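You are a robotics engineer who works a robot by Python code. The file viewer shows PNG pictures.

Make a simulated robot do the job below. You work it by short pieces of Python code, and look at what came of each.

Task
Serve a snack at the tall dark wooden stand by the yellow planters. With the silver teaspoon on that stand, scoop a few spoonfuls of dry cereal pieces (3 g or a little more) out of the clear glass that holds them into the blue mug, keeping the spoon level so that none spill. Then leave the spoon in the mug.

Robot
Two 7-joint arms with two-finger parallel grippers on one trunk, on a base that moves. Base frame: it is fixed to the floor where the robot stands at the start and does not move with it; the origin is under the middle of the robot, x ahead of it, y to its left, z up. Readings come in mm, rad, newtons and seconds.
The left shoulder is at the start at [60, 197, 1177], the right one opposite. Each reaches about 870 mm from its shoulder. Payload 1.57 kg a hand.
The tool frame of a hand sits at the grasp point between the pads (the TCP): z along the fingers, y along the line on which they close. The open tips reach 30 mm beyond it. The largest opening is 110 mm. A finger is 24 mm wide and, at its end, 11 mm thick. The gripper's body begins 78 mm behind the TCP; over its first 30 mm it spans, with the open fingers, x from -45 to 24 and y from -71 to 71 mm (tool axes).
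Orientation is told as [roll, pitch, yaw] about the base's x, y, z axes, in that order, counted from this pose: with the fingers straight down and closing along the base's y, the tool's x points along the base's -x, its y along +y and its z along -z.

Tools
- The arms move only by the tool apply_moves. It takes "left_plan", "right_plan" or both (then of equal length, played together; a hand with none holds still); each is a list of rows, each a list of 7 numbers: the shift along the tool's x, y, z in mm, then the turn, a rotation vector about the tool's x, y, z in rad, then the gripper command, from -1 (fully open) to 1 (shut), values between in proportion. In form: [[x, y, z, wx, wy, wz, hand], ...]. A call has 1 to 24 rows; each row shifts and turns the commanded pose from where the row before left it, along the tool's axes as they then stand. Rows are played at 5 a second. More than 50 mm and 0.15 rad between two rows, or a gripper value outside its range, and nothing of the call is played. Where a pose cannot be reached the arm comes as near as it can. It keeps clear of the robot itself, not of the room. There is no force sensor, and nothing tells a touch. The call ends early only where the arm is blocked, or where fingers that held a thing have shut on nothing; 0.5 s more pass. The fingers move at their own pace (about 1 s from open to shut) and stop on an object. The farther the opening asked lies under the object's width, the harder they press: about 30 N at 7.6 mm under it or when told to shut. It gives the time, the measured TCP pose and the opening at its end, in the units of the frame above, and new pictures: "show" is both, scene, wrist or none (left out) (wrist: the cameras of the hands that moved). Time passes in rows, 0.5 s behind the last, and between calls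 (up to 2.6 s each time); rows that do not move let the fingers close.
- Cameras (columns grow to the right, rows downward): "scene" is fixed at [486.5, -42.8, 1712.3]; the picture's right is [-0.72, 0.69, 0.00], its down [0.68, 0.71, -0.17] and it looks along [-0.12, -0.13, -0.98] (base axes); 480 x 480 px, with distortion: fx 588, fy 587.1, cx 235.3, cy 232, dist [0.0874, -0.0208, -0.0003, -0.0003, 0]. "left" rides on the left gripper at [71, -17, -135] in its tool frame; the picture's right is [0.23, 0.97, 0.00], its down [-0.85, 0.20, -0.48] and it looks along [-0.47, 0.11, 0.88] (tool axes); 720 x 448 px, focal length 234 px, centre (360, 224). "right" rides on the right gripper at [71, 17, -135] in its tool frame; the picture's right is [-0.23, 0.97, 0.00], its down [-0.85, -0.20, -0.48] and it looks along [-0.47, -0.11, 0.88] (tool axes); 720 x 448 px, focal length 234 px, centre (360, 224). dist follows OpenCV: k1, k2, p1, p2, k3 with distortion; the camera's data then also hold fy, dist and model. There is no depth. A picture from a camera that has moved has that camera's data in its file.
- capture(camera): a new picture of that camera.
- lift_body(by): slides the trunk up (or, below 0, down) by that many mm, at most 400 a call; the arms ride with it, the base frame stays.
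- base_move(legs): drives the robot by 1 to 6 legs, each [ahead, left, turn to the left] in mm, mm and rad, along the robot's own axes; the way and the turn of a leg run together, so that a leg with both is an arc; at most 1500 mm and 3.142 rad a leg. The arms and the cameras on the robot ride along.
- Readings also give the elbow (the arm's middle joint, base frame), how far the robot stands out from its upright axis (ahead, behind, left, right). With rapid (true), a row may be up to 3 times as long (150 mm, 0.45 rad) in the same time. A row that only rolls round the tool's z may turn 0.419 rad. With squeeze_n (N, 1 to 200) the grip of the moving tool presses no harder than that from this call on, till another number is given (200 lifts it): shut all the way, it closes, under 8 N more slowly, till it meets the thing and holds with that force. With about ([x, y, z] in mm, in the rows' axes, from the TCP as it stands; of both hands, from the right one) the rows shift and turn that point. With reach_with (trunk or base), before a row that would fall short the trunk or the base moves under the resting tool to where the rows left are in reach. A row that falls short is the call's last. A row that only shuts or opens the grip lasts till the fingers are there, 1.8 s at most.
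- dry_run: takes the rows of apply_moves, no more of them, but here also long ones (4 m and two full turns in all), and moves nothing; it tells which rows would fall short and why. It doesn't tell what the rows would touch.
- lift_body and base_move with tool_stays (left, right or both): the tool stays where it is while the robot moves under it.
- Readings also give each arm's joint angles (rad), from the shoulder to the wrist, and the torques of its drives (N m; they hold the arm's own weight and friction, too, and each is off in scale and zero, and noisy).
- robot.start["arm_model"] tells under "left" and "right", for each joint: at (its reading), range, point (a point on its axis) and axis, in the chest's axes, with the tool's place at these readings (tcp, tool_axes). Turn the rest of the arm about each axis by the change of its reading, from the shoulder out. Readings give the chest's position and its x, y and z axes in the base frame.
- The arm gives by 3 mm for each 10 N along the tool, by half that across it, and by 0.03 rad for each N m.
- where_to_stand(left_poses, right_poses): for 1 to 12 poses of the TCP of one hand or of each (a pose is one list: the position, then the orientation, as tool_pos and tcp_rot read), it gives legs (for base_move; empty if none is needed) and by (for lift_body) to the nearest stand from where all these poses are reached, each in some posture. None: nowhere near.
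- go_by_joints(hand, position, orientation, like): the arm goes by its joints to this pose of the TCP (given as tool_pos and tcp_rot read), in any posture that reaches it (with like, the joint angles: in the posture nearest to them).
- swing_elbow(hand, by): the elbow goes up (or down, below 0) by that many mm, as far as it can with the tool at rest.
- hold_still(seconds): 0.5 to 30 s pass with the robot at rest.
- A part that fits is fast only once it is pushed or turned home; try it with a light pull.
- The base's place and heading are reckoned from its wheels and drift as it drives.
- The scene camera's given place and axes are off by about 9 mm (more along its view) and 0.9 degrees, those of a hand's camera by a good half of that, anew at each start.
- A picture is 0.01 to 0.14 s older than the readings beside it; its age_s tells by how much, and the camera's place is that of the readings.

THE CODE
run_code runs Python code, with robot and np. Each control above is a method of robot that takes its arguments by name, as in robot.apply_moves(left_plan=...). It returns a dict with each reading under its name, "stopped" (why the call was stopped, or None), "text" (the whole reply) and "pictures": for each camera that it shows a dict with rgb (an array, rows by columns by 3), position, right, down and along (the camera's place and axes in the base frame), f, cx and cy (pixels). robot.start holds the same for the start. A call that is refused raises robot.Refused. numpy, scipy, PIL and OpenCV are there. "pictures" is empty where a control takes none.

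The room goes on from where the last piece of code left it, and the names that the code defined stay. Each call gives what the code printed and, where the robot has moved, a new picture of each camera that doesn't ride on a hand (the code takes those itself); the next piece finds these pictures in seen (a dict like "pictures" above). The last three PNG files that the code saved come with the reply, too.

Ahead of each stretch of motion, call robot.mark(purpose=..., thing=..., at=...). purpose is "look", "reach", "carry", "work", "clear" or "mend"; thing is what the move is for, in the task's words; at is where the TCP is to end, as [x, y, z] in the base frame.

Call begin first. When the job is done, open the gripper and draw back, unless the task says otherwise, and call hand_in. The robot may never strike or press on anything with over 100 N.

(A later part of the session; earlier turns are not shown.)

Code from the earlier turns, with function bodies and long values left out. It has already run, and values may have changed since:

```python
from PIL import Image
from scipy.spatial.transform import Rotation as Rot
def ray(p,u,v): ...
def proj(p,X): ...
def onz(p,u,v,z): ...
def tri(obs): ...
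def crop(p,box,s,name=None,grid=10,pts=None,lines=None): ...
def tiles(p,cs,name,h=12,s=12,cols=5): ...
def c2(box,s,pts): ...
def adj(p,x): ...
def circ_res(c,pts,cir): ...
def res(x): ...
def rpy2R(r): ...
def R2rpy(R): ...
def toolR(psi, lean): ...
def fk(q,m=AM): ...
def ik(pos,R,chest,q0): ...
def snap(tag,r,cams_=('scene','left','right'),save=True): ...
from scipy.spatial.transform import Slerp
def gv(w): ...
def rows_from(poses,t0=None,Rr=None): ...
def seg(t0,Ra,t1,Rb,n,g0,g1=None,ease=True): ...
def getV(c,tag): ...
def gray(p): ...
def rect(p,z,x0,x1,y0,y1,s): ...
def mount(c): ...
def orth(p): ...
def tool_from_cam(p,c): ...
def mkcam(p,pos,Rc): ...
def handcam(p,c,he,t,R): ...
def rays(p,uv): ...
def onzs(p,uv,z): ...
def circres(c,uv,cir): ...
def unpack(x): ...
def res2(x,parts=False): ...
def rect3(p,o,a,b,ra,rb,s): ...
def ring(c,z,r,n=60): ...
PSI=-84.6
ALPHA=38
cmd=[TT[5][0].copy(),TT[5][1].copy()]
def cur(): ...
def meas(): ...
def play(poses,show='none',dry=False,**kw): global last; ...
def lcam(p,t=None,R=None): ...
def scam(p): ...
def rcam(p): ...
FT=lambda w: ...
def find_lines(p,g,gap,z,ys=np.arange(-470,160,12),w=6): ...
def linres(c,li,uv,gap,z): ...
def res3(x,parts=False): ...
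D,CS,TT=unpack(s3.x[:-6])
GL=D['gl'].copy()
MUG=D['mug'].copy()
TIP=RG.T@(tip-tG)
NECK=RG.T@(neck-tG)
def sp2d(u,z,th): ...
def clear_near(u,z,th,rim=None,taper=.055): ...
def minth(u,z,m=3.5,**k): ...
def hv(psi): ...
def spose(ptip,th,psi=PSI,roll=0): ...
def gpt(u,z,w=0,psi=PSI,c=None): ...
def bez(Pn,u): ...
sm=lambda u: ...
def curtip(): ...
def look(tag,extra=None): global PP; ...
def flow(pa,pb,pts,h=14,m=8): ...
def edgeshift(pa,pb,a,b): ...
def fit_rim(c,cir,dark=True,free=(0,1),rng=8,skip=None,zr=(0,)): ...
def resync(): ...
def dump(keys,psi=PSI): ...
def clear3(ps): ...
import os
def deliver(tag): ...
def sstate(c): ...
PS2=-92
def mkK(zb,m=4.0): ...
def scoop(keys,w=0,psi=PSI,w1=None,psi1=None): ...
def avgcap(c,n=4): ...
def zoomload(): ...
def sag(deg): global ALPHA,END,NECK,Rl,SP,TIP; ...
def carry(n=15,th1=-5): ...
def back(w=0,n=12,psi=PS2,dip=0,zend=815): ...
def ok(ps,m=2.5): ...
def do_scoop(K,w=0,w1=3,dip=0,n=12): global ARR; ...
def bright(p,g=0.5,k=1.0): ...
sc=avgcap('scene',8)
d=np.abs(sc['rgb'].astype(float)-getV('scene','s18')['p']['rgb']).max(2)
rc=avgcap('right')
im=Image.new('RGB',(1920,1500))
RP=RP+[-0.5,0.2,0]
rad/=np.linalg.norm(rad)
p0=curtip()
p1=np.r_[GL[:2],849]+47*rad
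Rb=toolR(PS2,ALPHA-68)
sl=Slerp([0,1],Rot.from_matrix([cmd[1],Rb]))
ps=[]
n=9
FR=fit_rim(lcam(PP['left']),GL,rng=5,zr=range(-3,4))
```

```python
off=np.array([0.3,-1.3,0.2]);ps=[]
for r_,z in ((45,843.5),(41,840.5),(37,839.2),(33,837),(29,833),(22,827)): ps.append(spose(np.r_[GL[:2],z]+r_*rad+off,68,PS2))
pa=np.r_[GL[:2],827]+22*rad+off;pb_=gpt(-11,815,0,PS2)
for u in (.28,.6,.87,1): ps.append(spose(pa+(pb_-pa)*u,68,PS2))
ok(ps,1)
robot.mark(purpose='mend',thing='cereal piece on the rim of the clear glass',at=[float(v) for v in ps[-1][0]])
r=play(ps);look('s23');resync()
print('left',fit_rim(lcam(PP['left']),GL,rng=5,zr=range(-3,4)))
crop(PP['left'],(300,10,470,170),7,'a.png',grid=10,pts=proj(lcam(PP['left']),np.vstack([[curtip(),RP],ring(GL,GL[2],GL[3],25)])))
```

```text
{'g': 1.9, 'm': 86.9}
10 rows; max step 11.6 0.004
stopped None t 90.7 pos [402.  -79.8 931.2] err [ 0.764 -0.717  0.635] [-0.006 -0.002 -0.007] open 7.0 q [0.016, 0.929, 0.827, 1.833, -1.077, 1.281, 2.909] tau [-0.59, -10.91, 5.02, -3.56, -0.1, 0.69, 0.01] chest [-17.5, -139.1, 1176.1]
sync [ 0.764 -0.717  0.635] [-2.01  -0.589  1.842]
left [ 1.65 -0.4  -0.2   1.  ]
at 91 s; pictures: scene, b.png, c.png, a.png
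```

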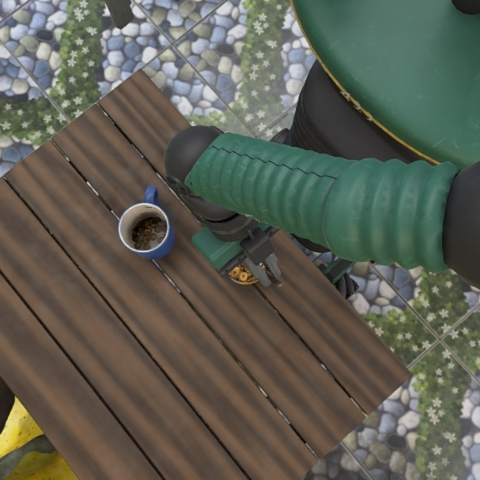

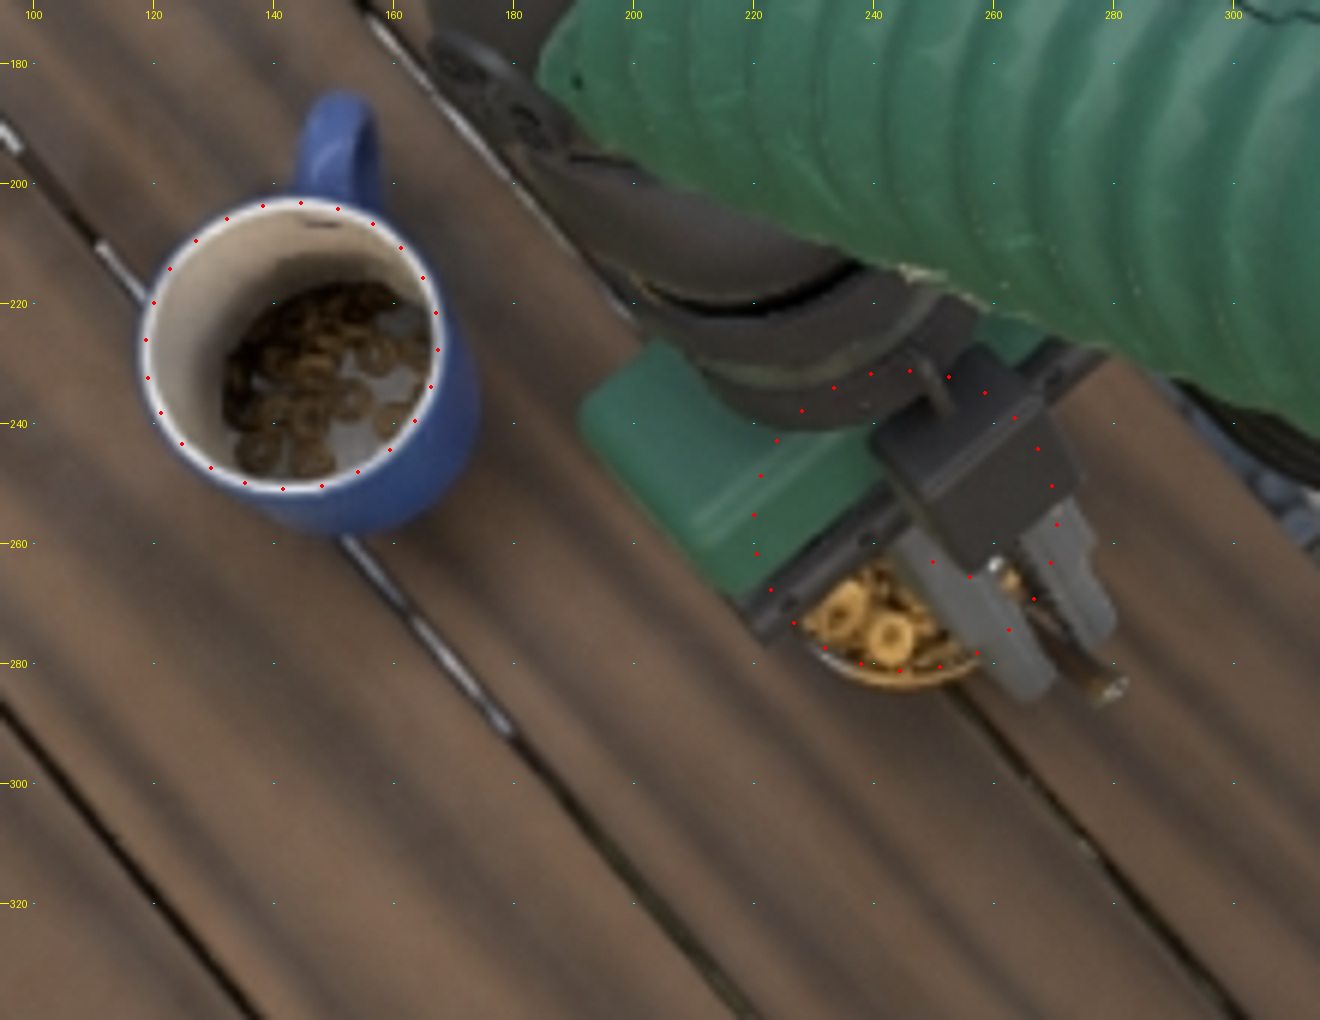

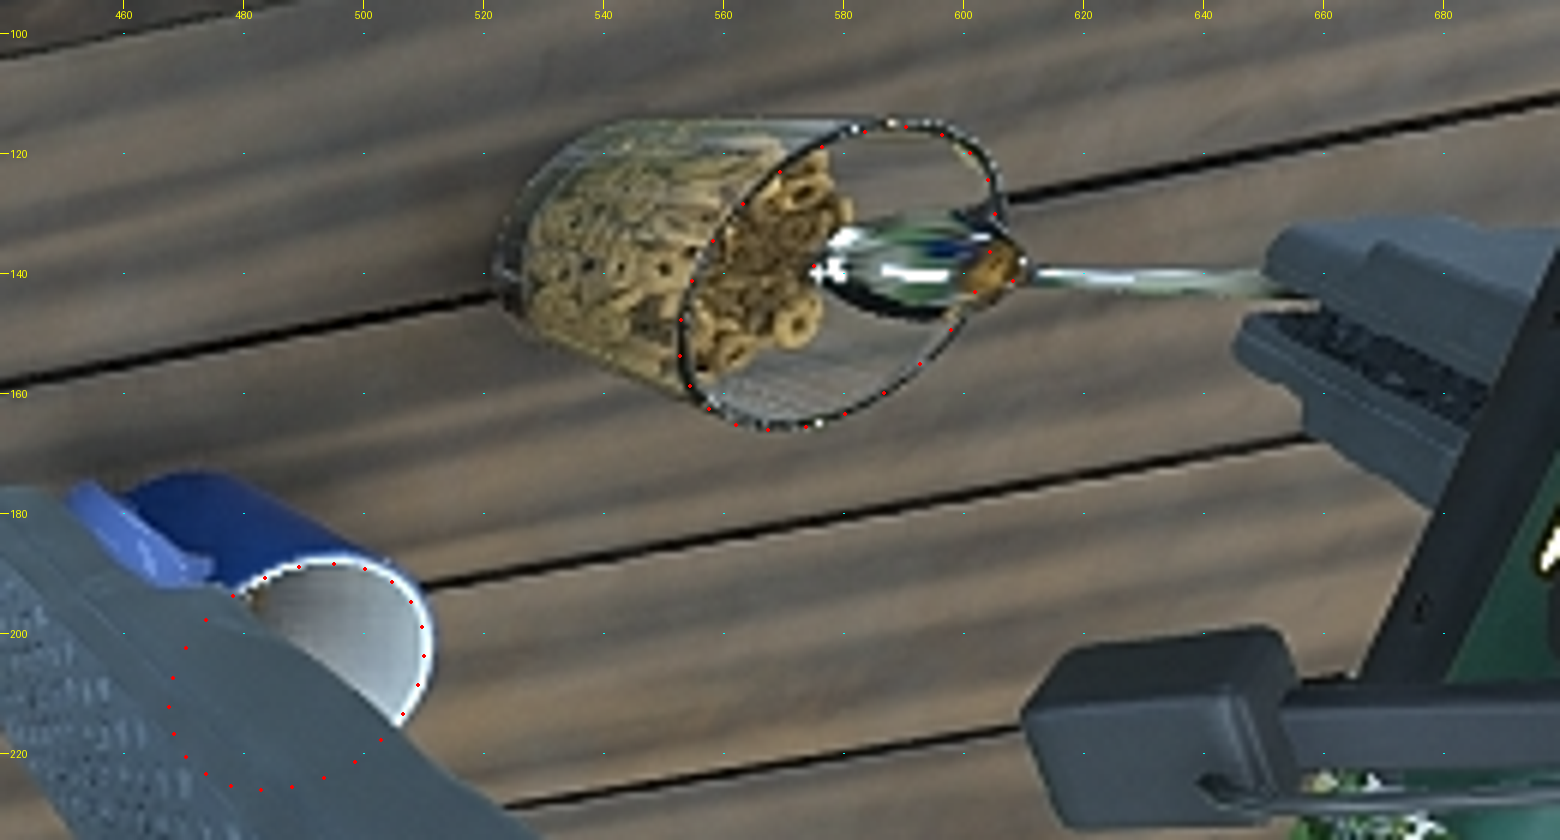

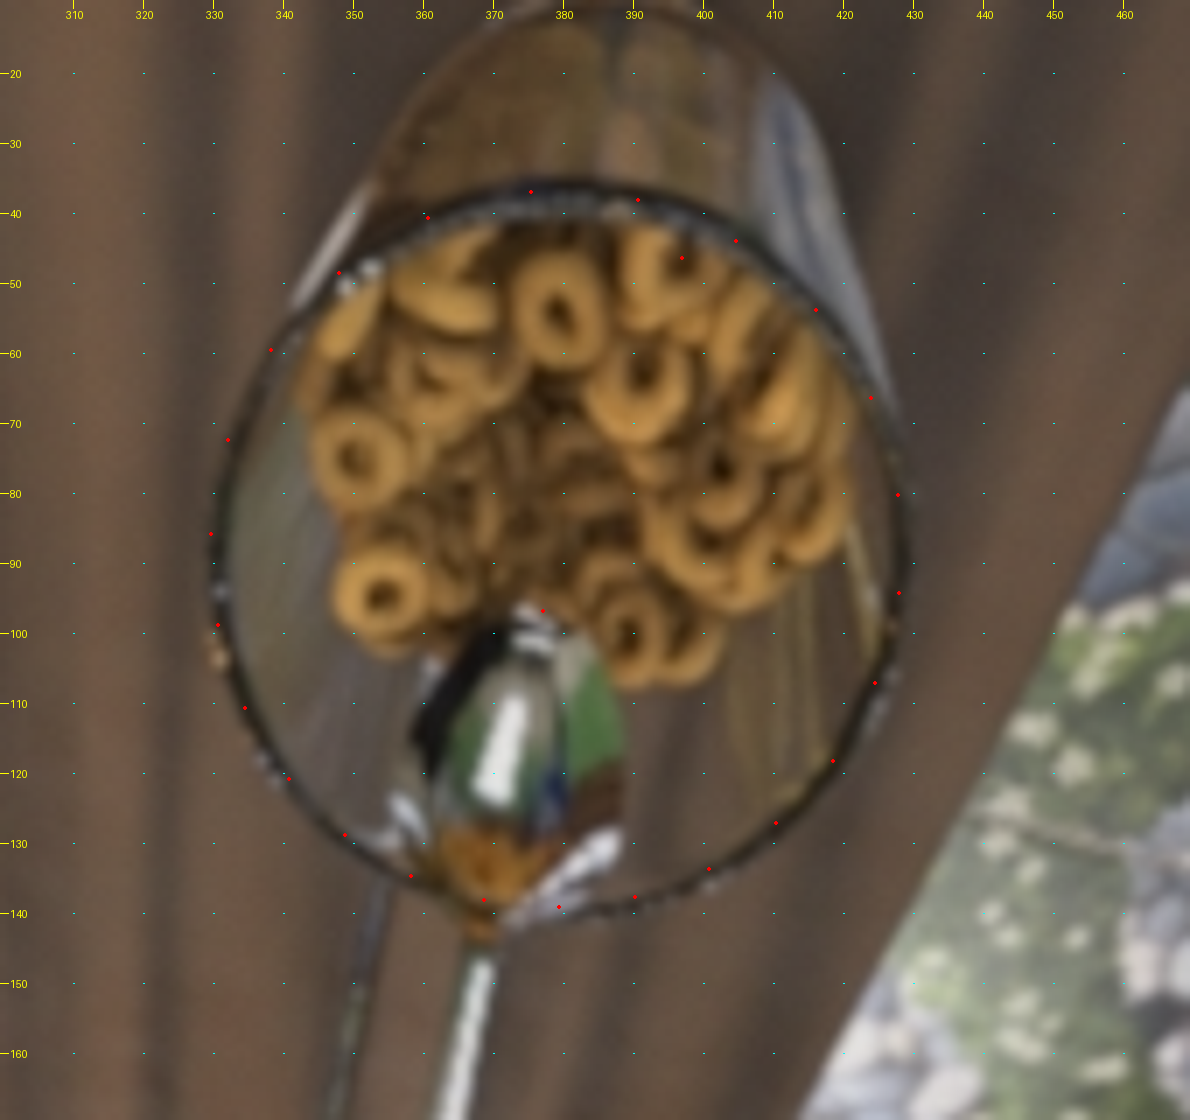

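```python
def mkK(zb,m=3.8):
    base=[(0,-11,815),(1,-12,803),(3,-9,zb+12),(5,-4,zb+3.5),(7,3,zb),(9,11,zb+.5),(11,18.5,zb+6),(13,23.5,zb+16),(15,25.5,zb+16+(836-zb-16)*.29),(17,25.5,zb+16+(836-zb-16)*.62),(19,23.5,836)]
    K=[(i,u,z,68 if i<2 else min(70,max(minth(u,z,m),66 if i==3 else 0))) for i,u,z in base]
    return K+[(21,22,852,0),(22,22,857,-2)]
K5=mkK(772)
ps=scoop(K5,0,PS2,-2,PSI);ok(ps,2)
robot.mark(purpose='work',thing='dry cereal pieces in the clear glass',at=[float(v) for v in ps[-1][0]])
r=play(ps);look('s24');zoomload();os.remove('c.png')
```

```text
{'g': 3.0, 'm': 101.8}
22 rows; max step 13.2 0.115
stopped None t 96.1 pos [390.3 -18.2 873.2] err [ 1.187  1.622 -0.911] [0.002 0.002 0.006] open 7.0 q [1.225, 1.457, 1.101, 2.128, -1.012, 0.574, 2.08] tau [-0.64, -8.36, 7.64, 0.82, 0.28, -0.5, 0.06] chest [-17.8, -137.8, 1175.6]
at 96 s; pictures: scene, b.png, a.png
```

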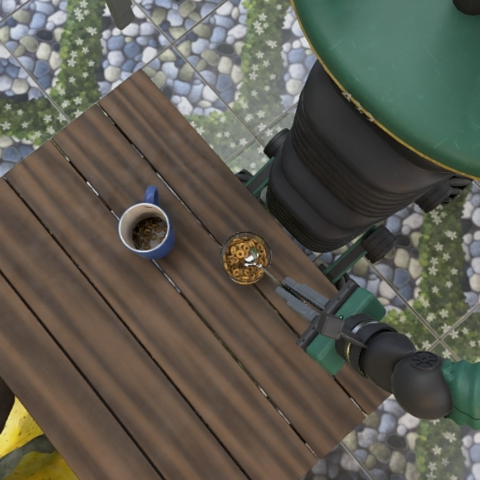

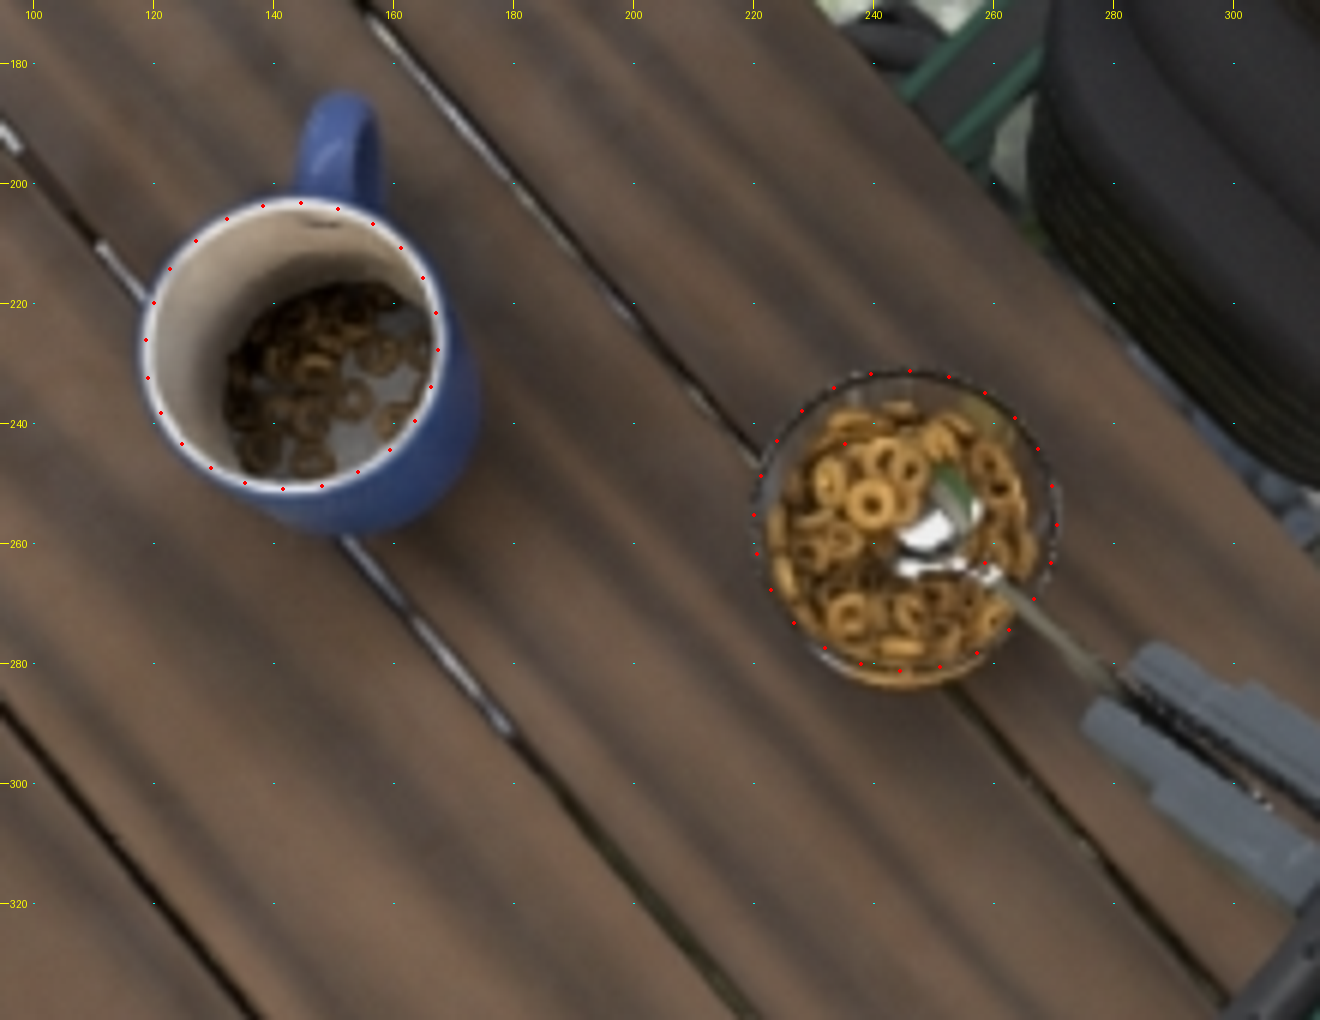

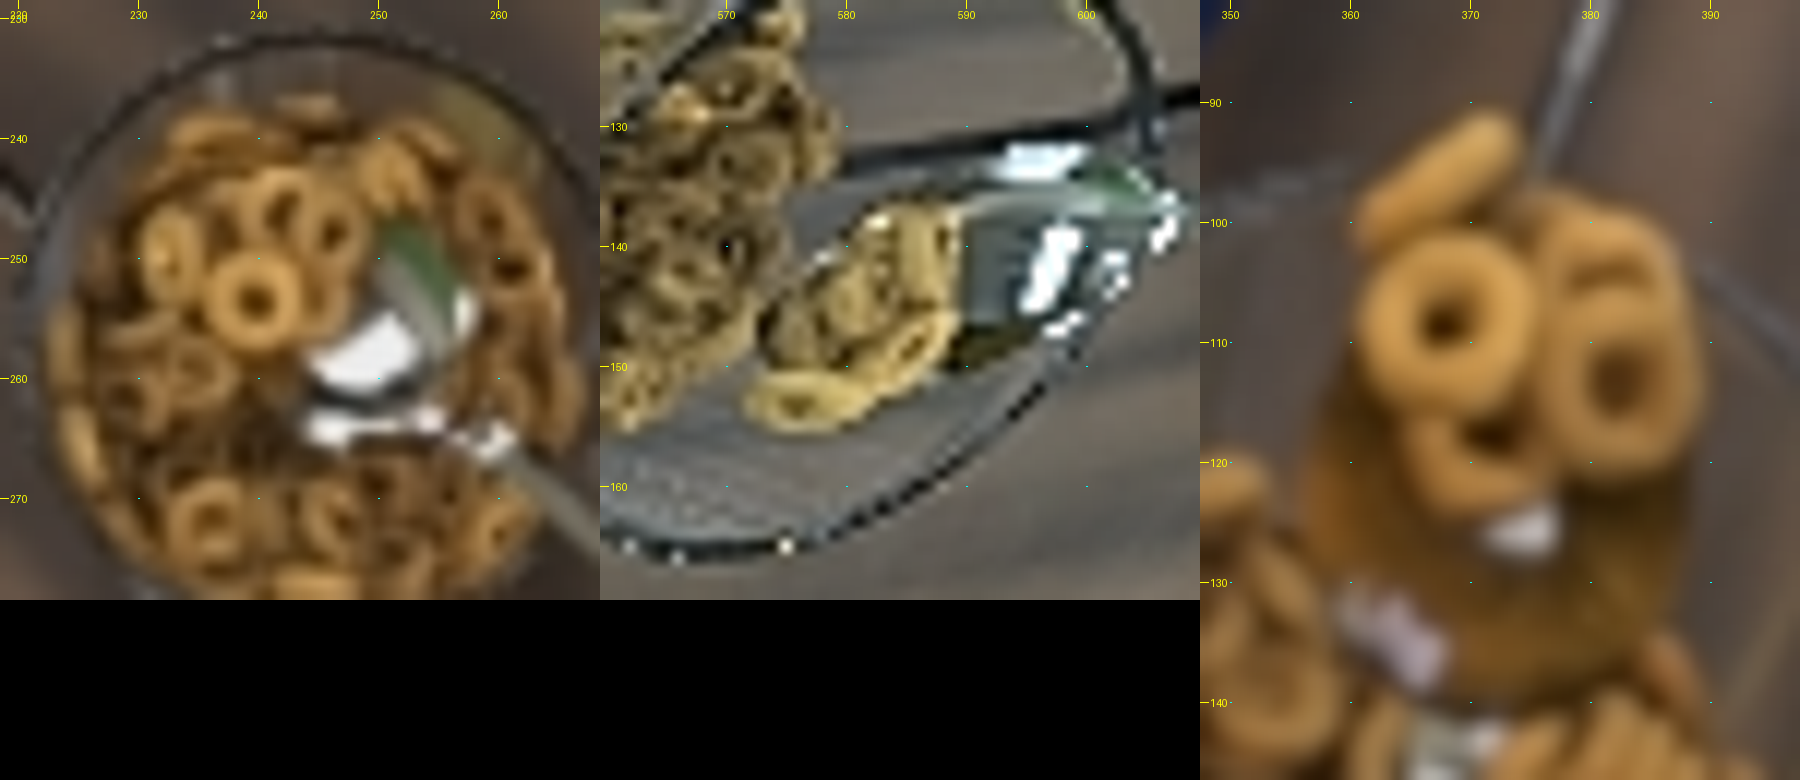

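```python
def carry(n=16,th1=-6,ro=3):
    th0=sstate(GL)[3];p0=curtip();p1=gpt(20,861,c=MUG);out=[]
    for i in range(1,n+1):
        u=i/n;ue=sm(u)
        p=p0+(p1-p0)*ue;p[2]+=14*np.sin(np.pi*u)**1.2 if u<1 else 0
        a=sm(min(1,u*3));b=sm(max(0,u*5-4))
        out.append(spose(p,th0+(th1-th0)*a+(-2-th1)*b,PSI,ro*(a-b)))
    return out
deliver('s25')
```

```text
sync [ 1.187  1.622 -0.911] [ 0.204  1.123 -1.815]
{'g': 11.7, 'm': 15.7}
16 rows; max step 15.1 0.039
stopped None t 99.7 pos [ 474.9 -158.2  879.1] err [ 0.418 -1.896  0.989] [-0.004  0.002 -0.004] open 7.0 q [0.712, 1.464, 1.133, 1.822, -0.99, 0.483, 2.32] tau [0.67, -9.77, 8.88, -0.13, 0.18, -0.68, -0.02] chest [-17.5, -138.0, 1176.0]
mug rim clearance 6.4
12 rows; max step 12.6 0.135
stopped None t 103.1 pos [ 481.3 -227.   937.6] err [0.053 0.872 0.469] [-0.002  0.001 -0.002] open 7.0 q [-0.433, 1.292, 0.759, 0.838, -0.981, 1.642, 2.704] tau [-0.03, -14.71, 3.93, -4.8, -0.11, 0.55, 0.01] chest [-17.2, -139.9, 1177.2]
at 103 s; pictures: scene, b.png, c.png, a.png
```

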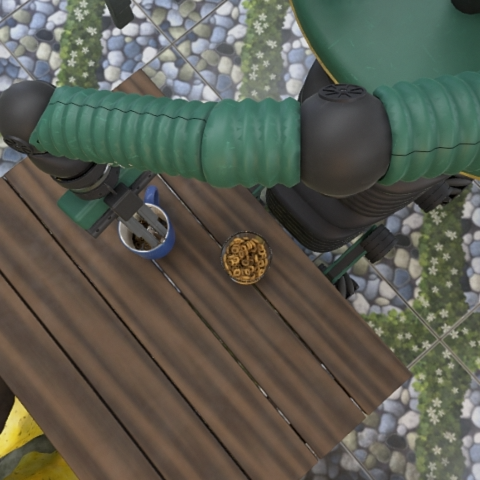

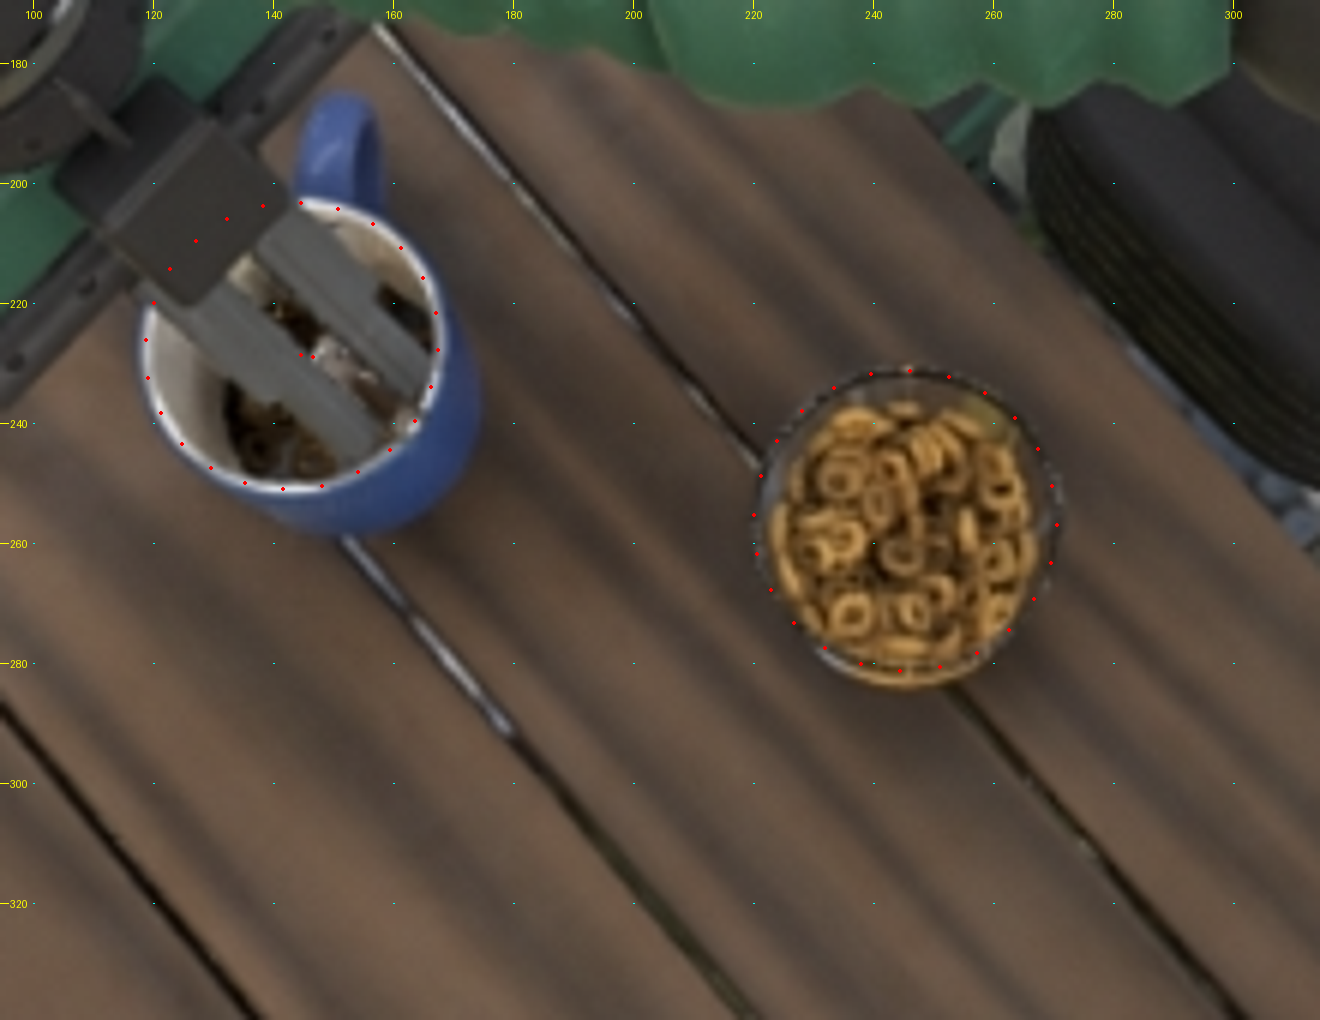

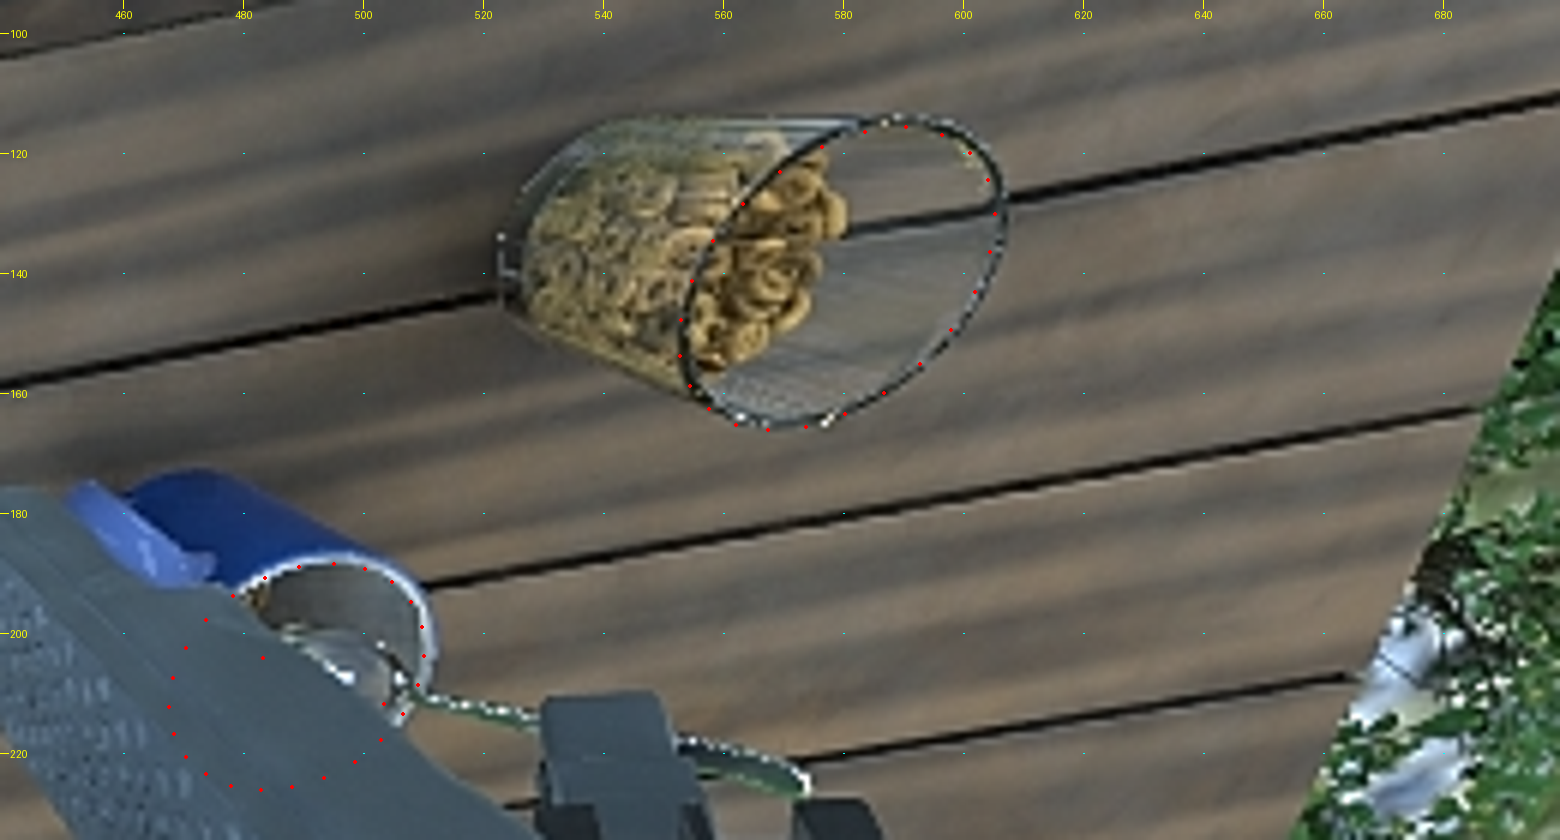

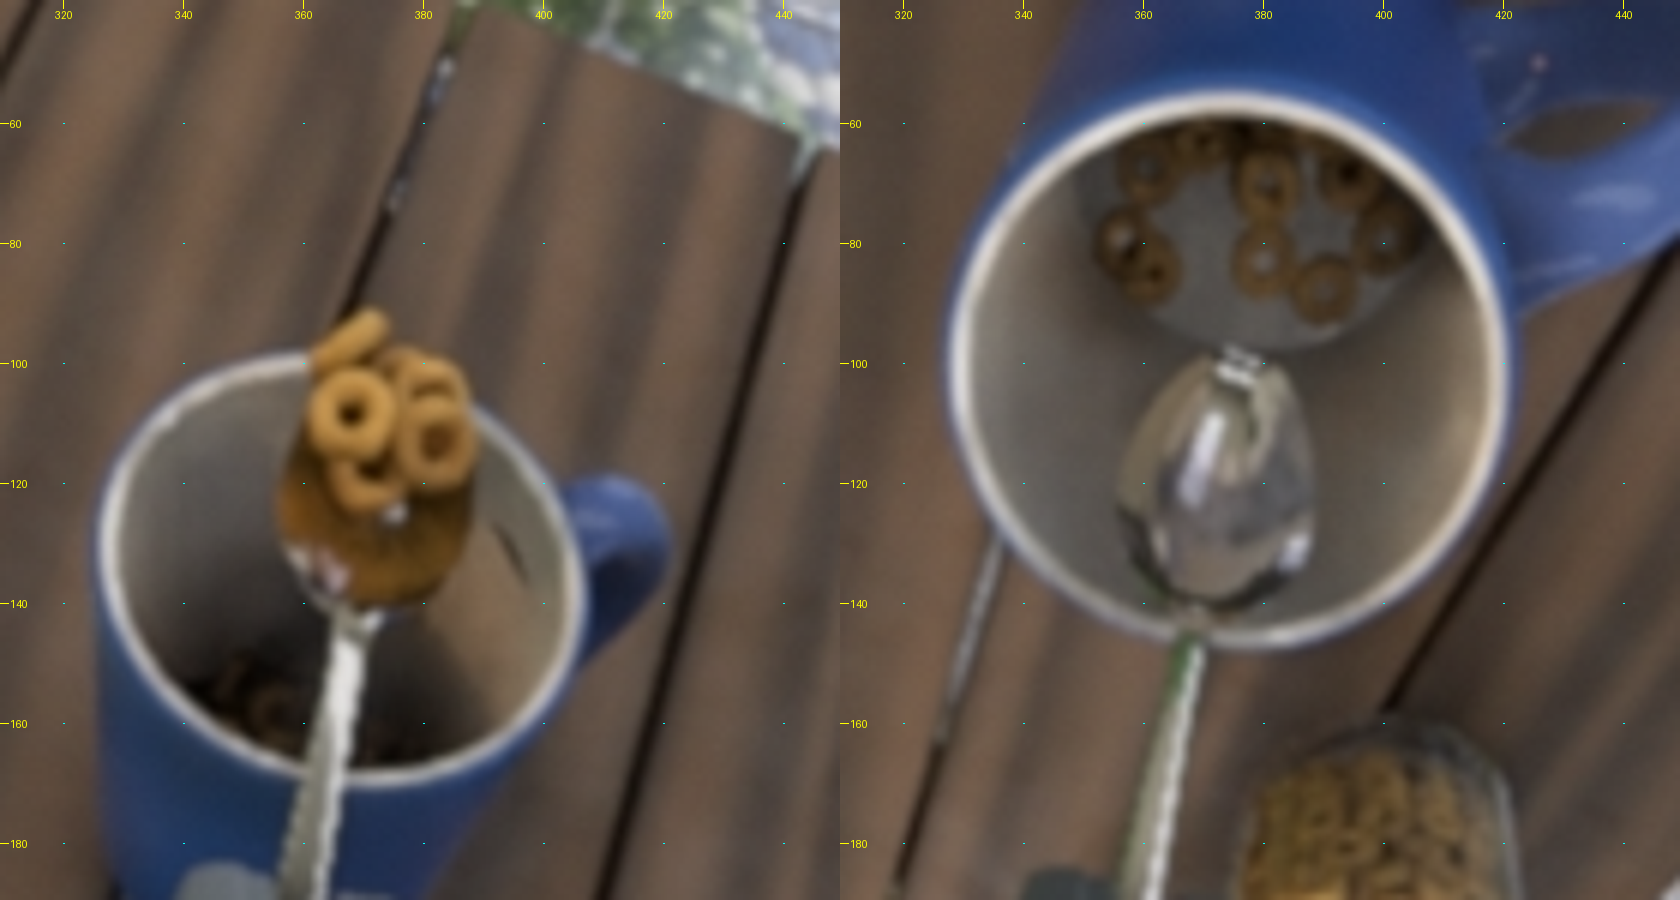

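```python
resync();sag(0.5);GL[:2]+=[-0.4,0.4]
print(fit_rim(rcam(PP['right']),GL,rng=4))
K6=mkK(771)
r=do_scoop(K6,w=0,w1=1,dip=0,n=11);look('s26');zoomload();os.remove('c.png')
```

```text
sync [0.053 0.872 0.469] [-0.929 -1.111  0.373]
[ 1.54 -0.4   1.    0.  ]
{'g': 7.1, 'm': 17.5}
11 rows; max step 28.5 0.015
stopped None t 105.7 pos [399.2 -79.1 931.9] err [-1.642 -0.583  1.162] [ 0.004  0.001 -0.   ] open 7.0 q [-0.01, 0.904, 0.787, 1.838, -1.044, 1.251, 2.901] tau [0.47, -11.46, 4.38, -3.16, -0.11, 0.56, 0.04] chest [-16.9, -139.0, 1175.7]
{'g': 3.1, 'm': 100.9}
22 rows; max step 12.7 0.115
stopped None t 111.3 pos [393.3 -19.  874.4] err [ 1.621 -0.079  0.386] [ 0.005  0.001 -0.003] open 7.0 q [1.213, 1.445, 1.091, 2.112, -0.965, 0.565, 2.032] tau [-0.73, -8.58, 7.85, 0.17, 0.32, -0.45, -0.01] chest [-17.9, -136.4, 1177.0]
at 111 s; pictures: scene, b.png, a.png
```

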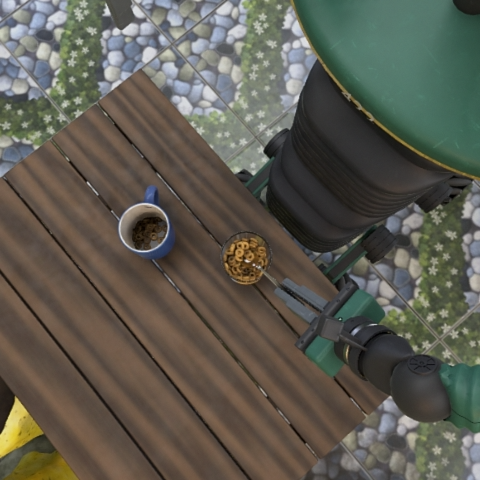

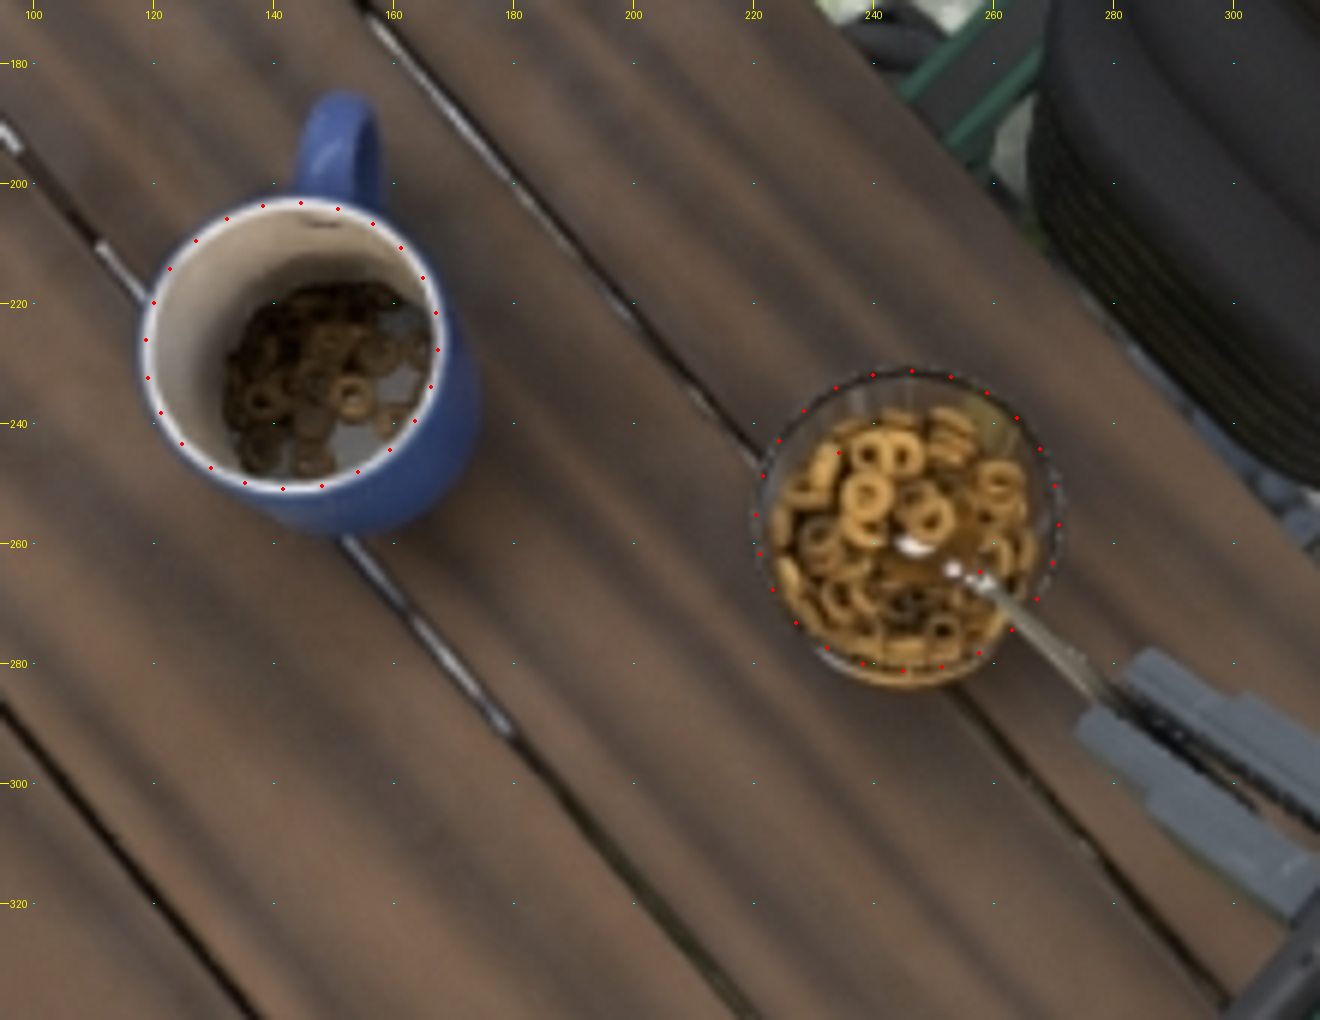

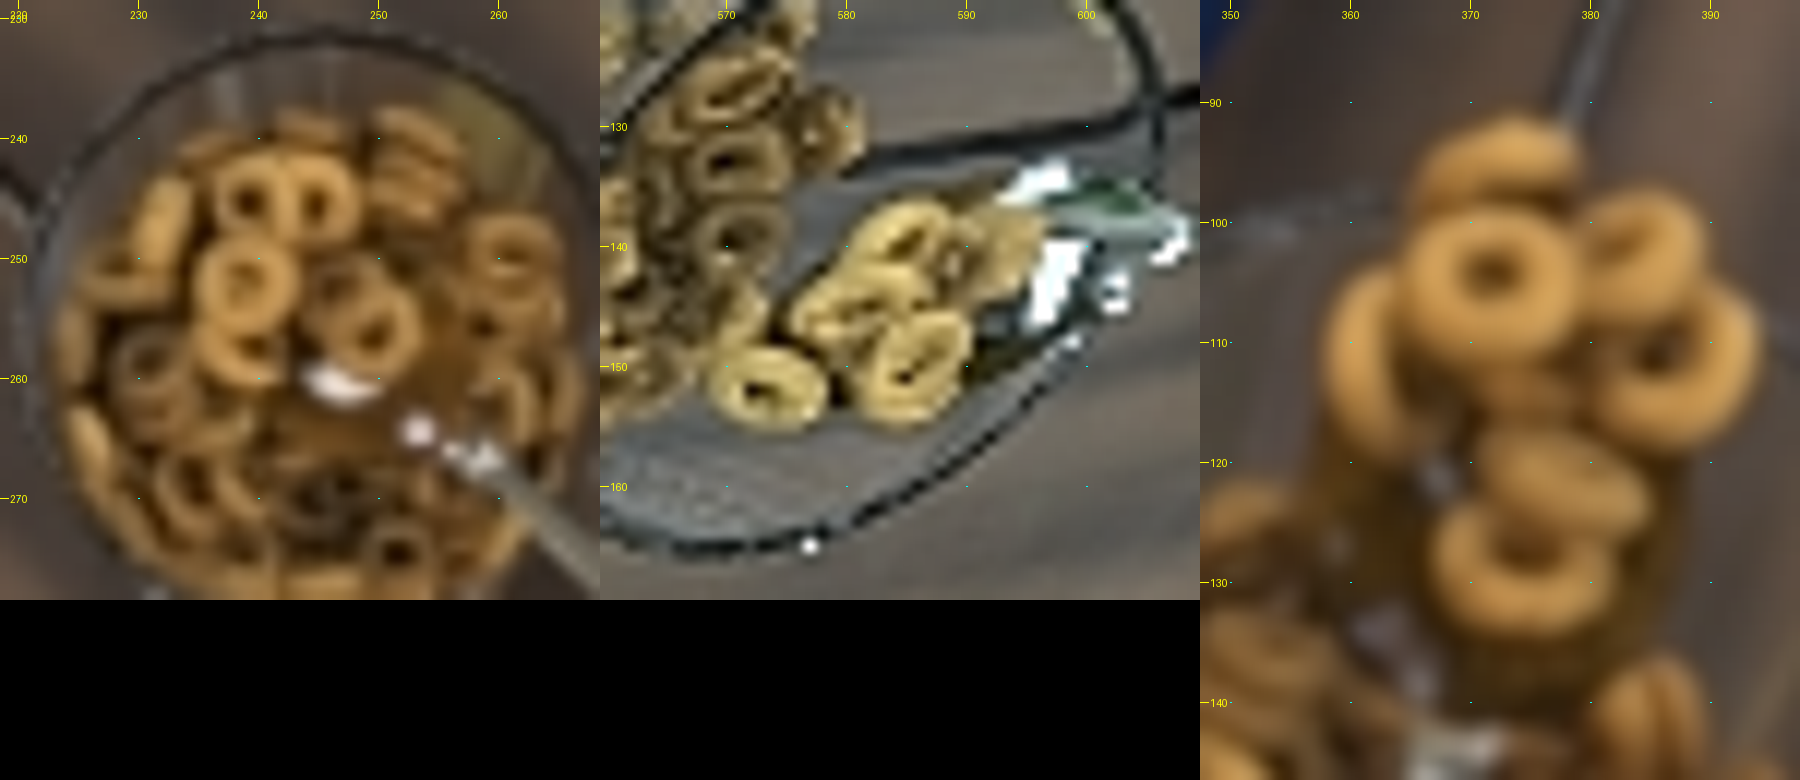

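```python
v=getV('left','s25');c=lcam(v['p'],*tool_from_cam(v['p'],'left'))
print('floor pieces',tri([(CS[0],146.5,246.5),(c,360.5,68)]),tri([(CS[0],160.7,240.3),(c,380,83)]))
_carry=carry
carry=lambda: _carry(16,-6,0)
KD=[(0,20,861,-2),(2,17,849,6),(4,15,836,18),(6,13,824,33),(8,10,813,48),(10,8,803,60),(12,7,795,65)]
deliver('s27')
```

```text
floor pieces (array([ 502.74 , -245.522,  754.578]), [0.9, 0.9]) (array([ 478.179, -237.665,  752.197]), [0.5, 0.5])
sync [ 1.621 -0.079  0.386] [ 1.424 -0.788 -0.496]
{'g': 12.3, 'm': 15.9}
16 rows; max step 14.9 0.032
stopped None t 115.0 pos [ 475.2 -155.9  878.1] err [0.739 0.185 0.086] [-0.001 -0.005 -0.002] open 7.0 q [0.714, 1.461, 1.115, 1.824, -0.962, 0.461, 2.285] tau [-0.41, -10.45, 8.86, -0.31, 0.25, -0.68, 0.06] chest [-17.0, -137.6, 1178.0]
mug rim clearance 6.4
12 rows; max step 11.4 0.135
stopped None t 118.5 pos [ 482.2 -229.6  909.2] err [ 0.782  0.087 -0.122] [-0.006 -0.002  0.004] open 7.0 q [-0.419, 1.311, 0.731, 0.873, -0.956, 1.545, 2.717] tau [0.23, -15.08, 3.86, -4.35, -0.11, 0.48, 0.07] chest [-16.8, -139.1, 1175.4]
at 118 s; pictures: scene, b.png, c.png, a.png
```

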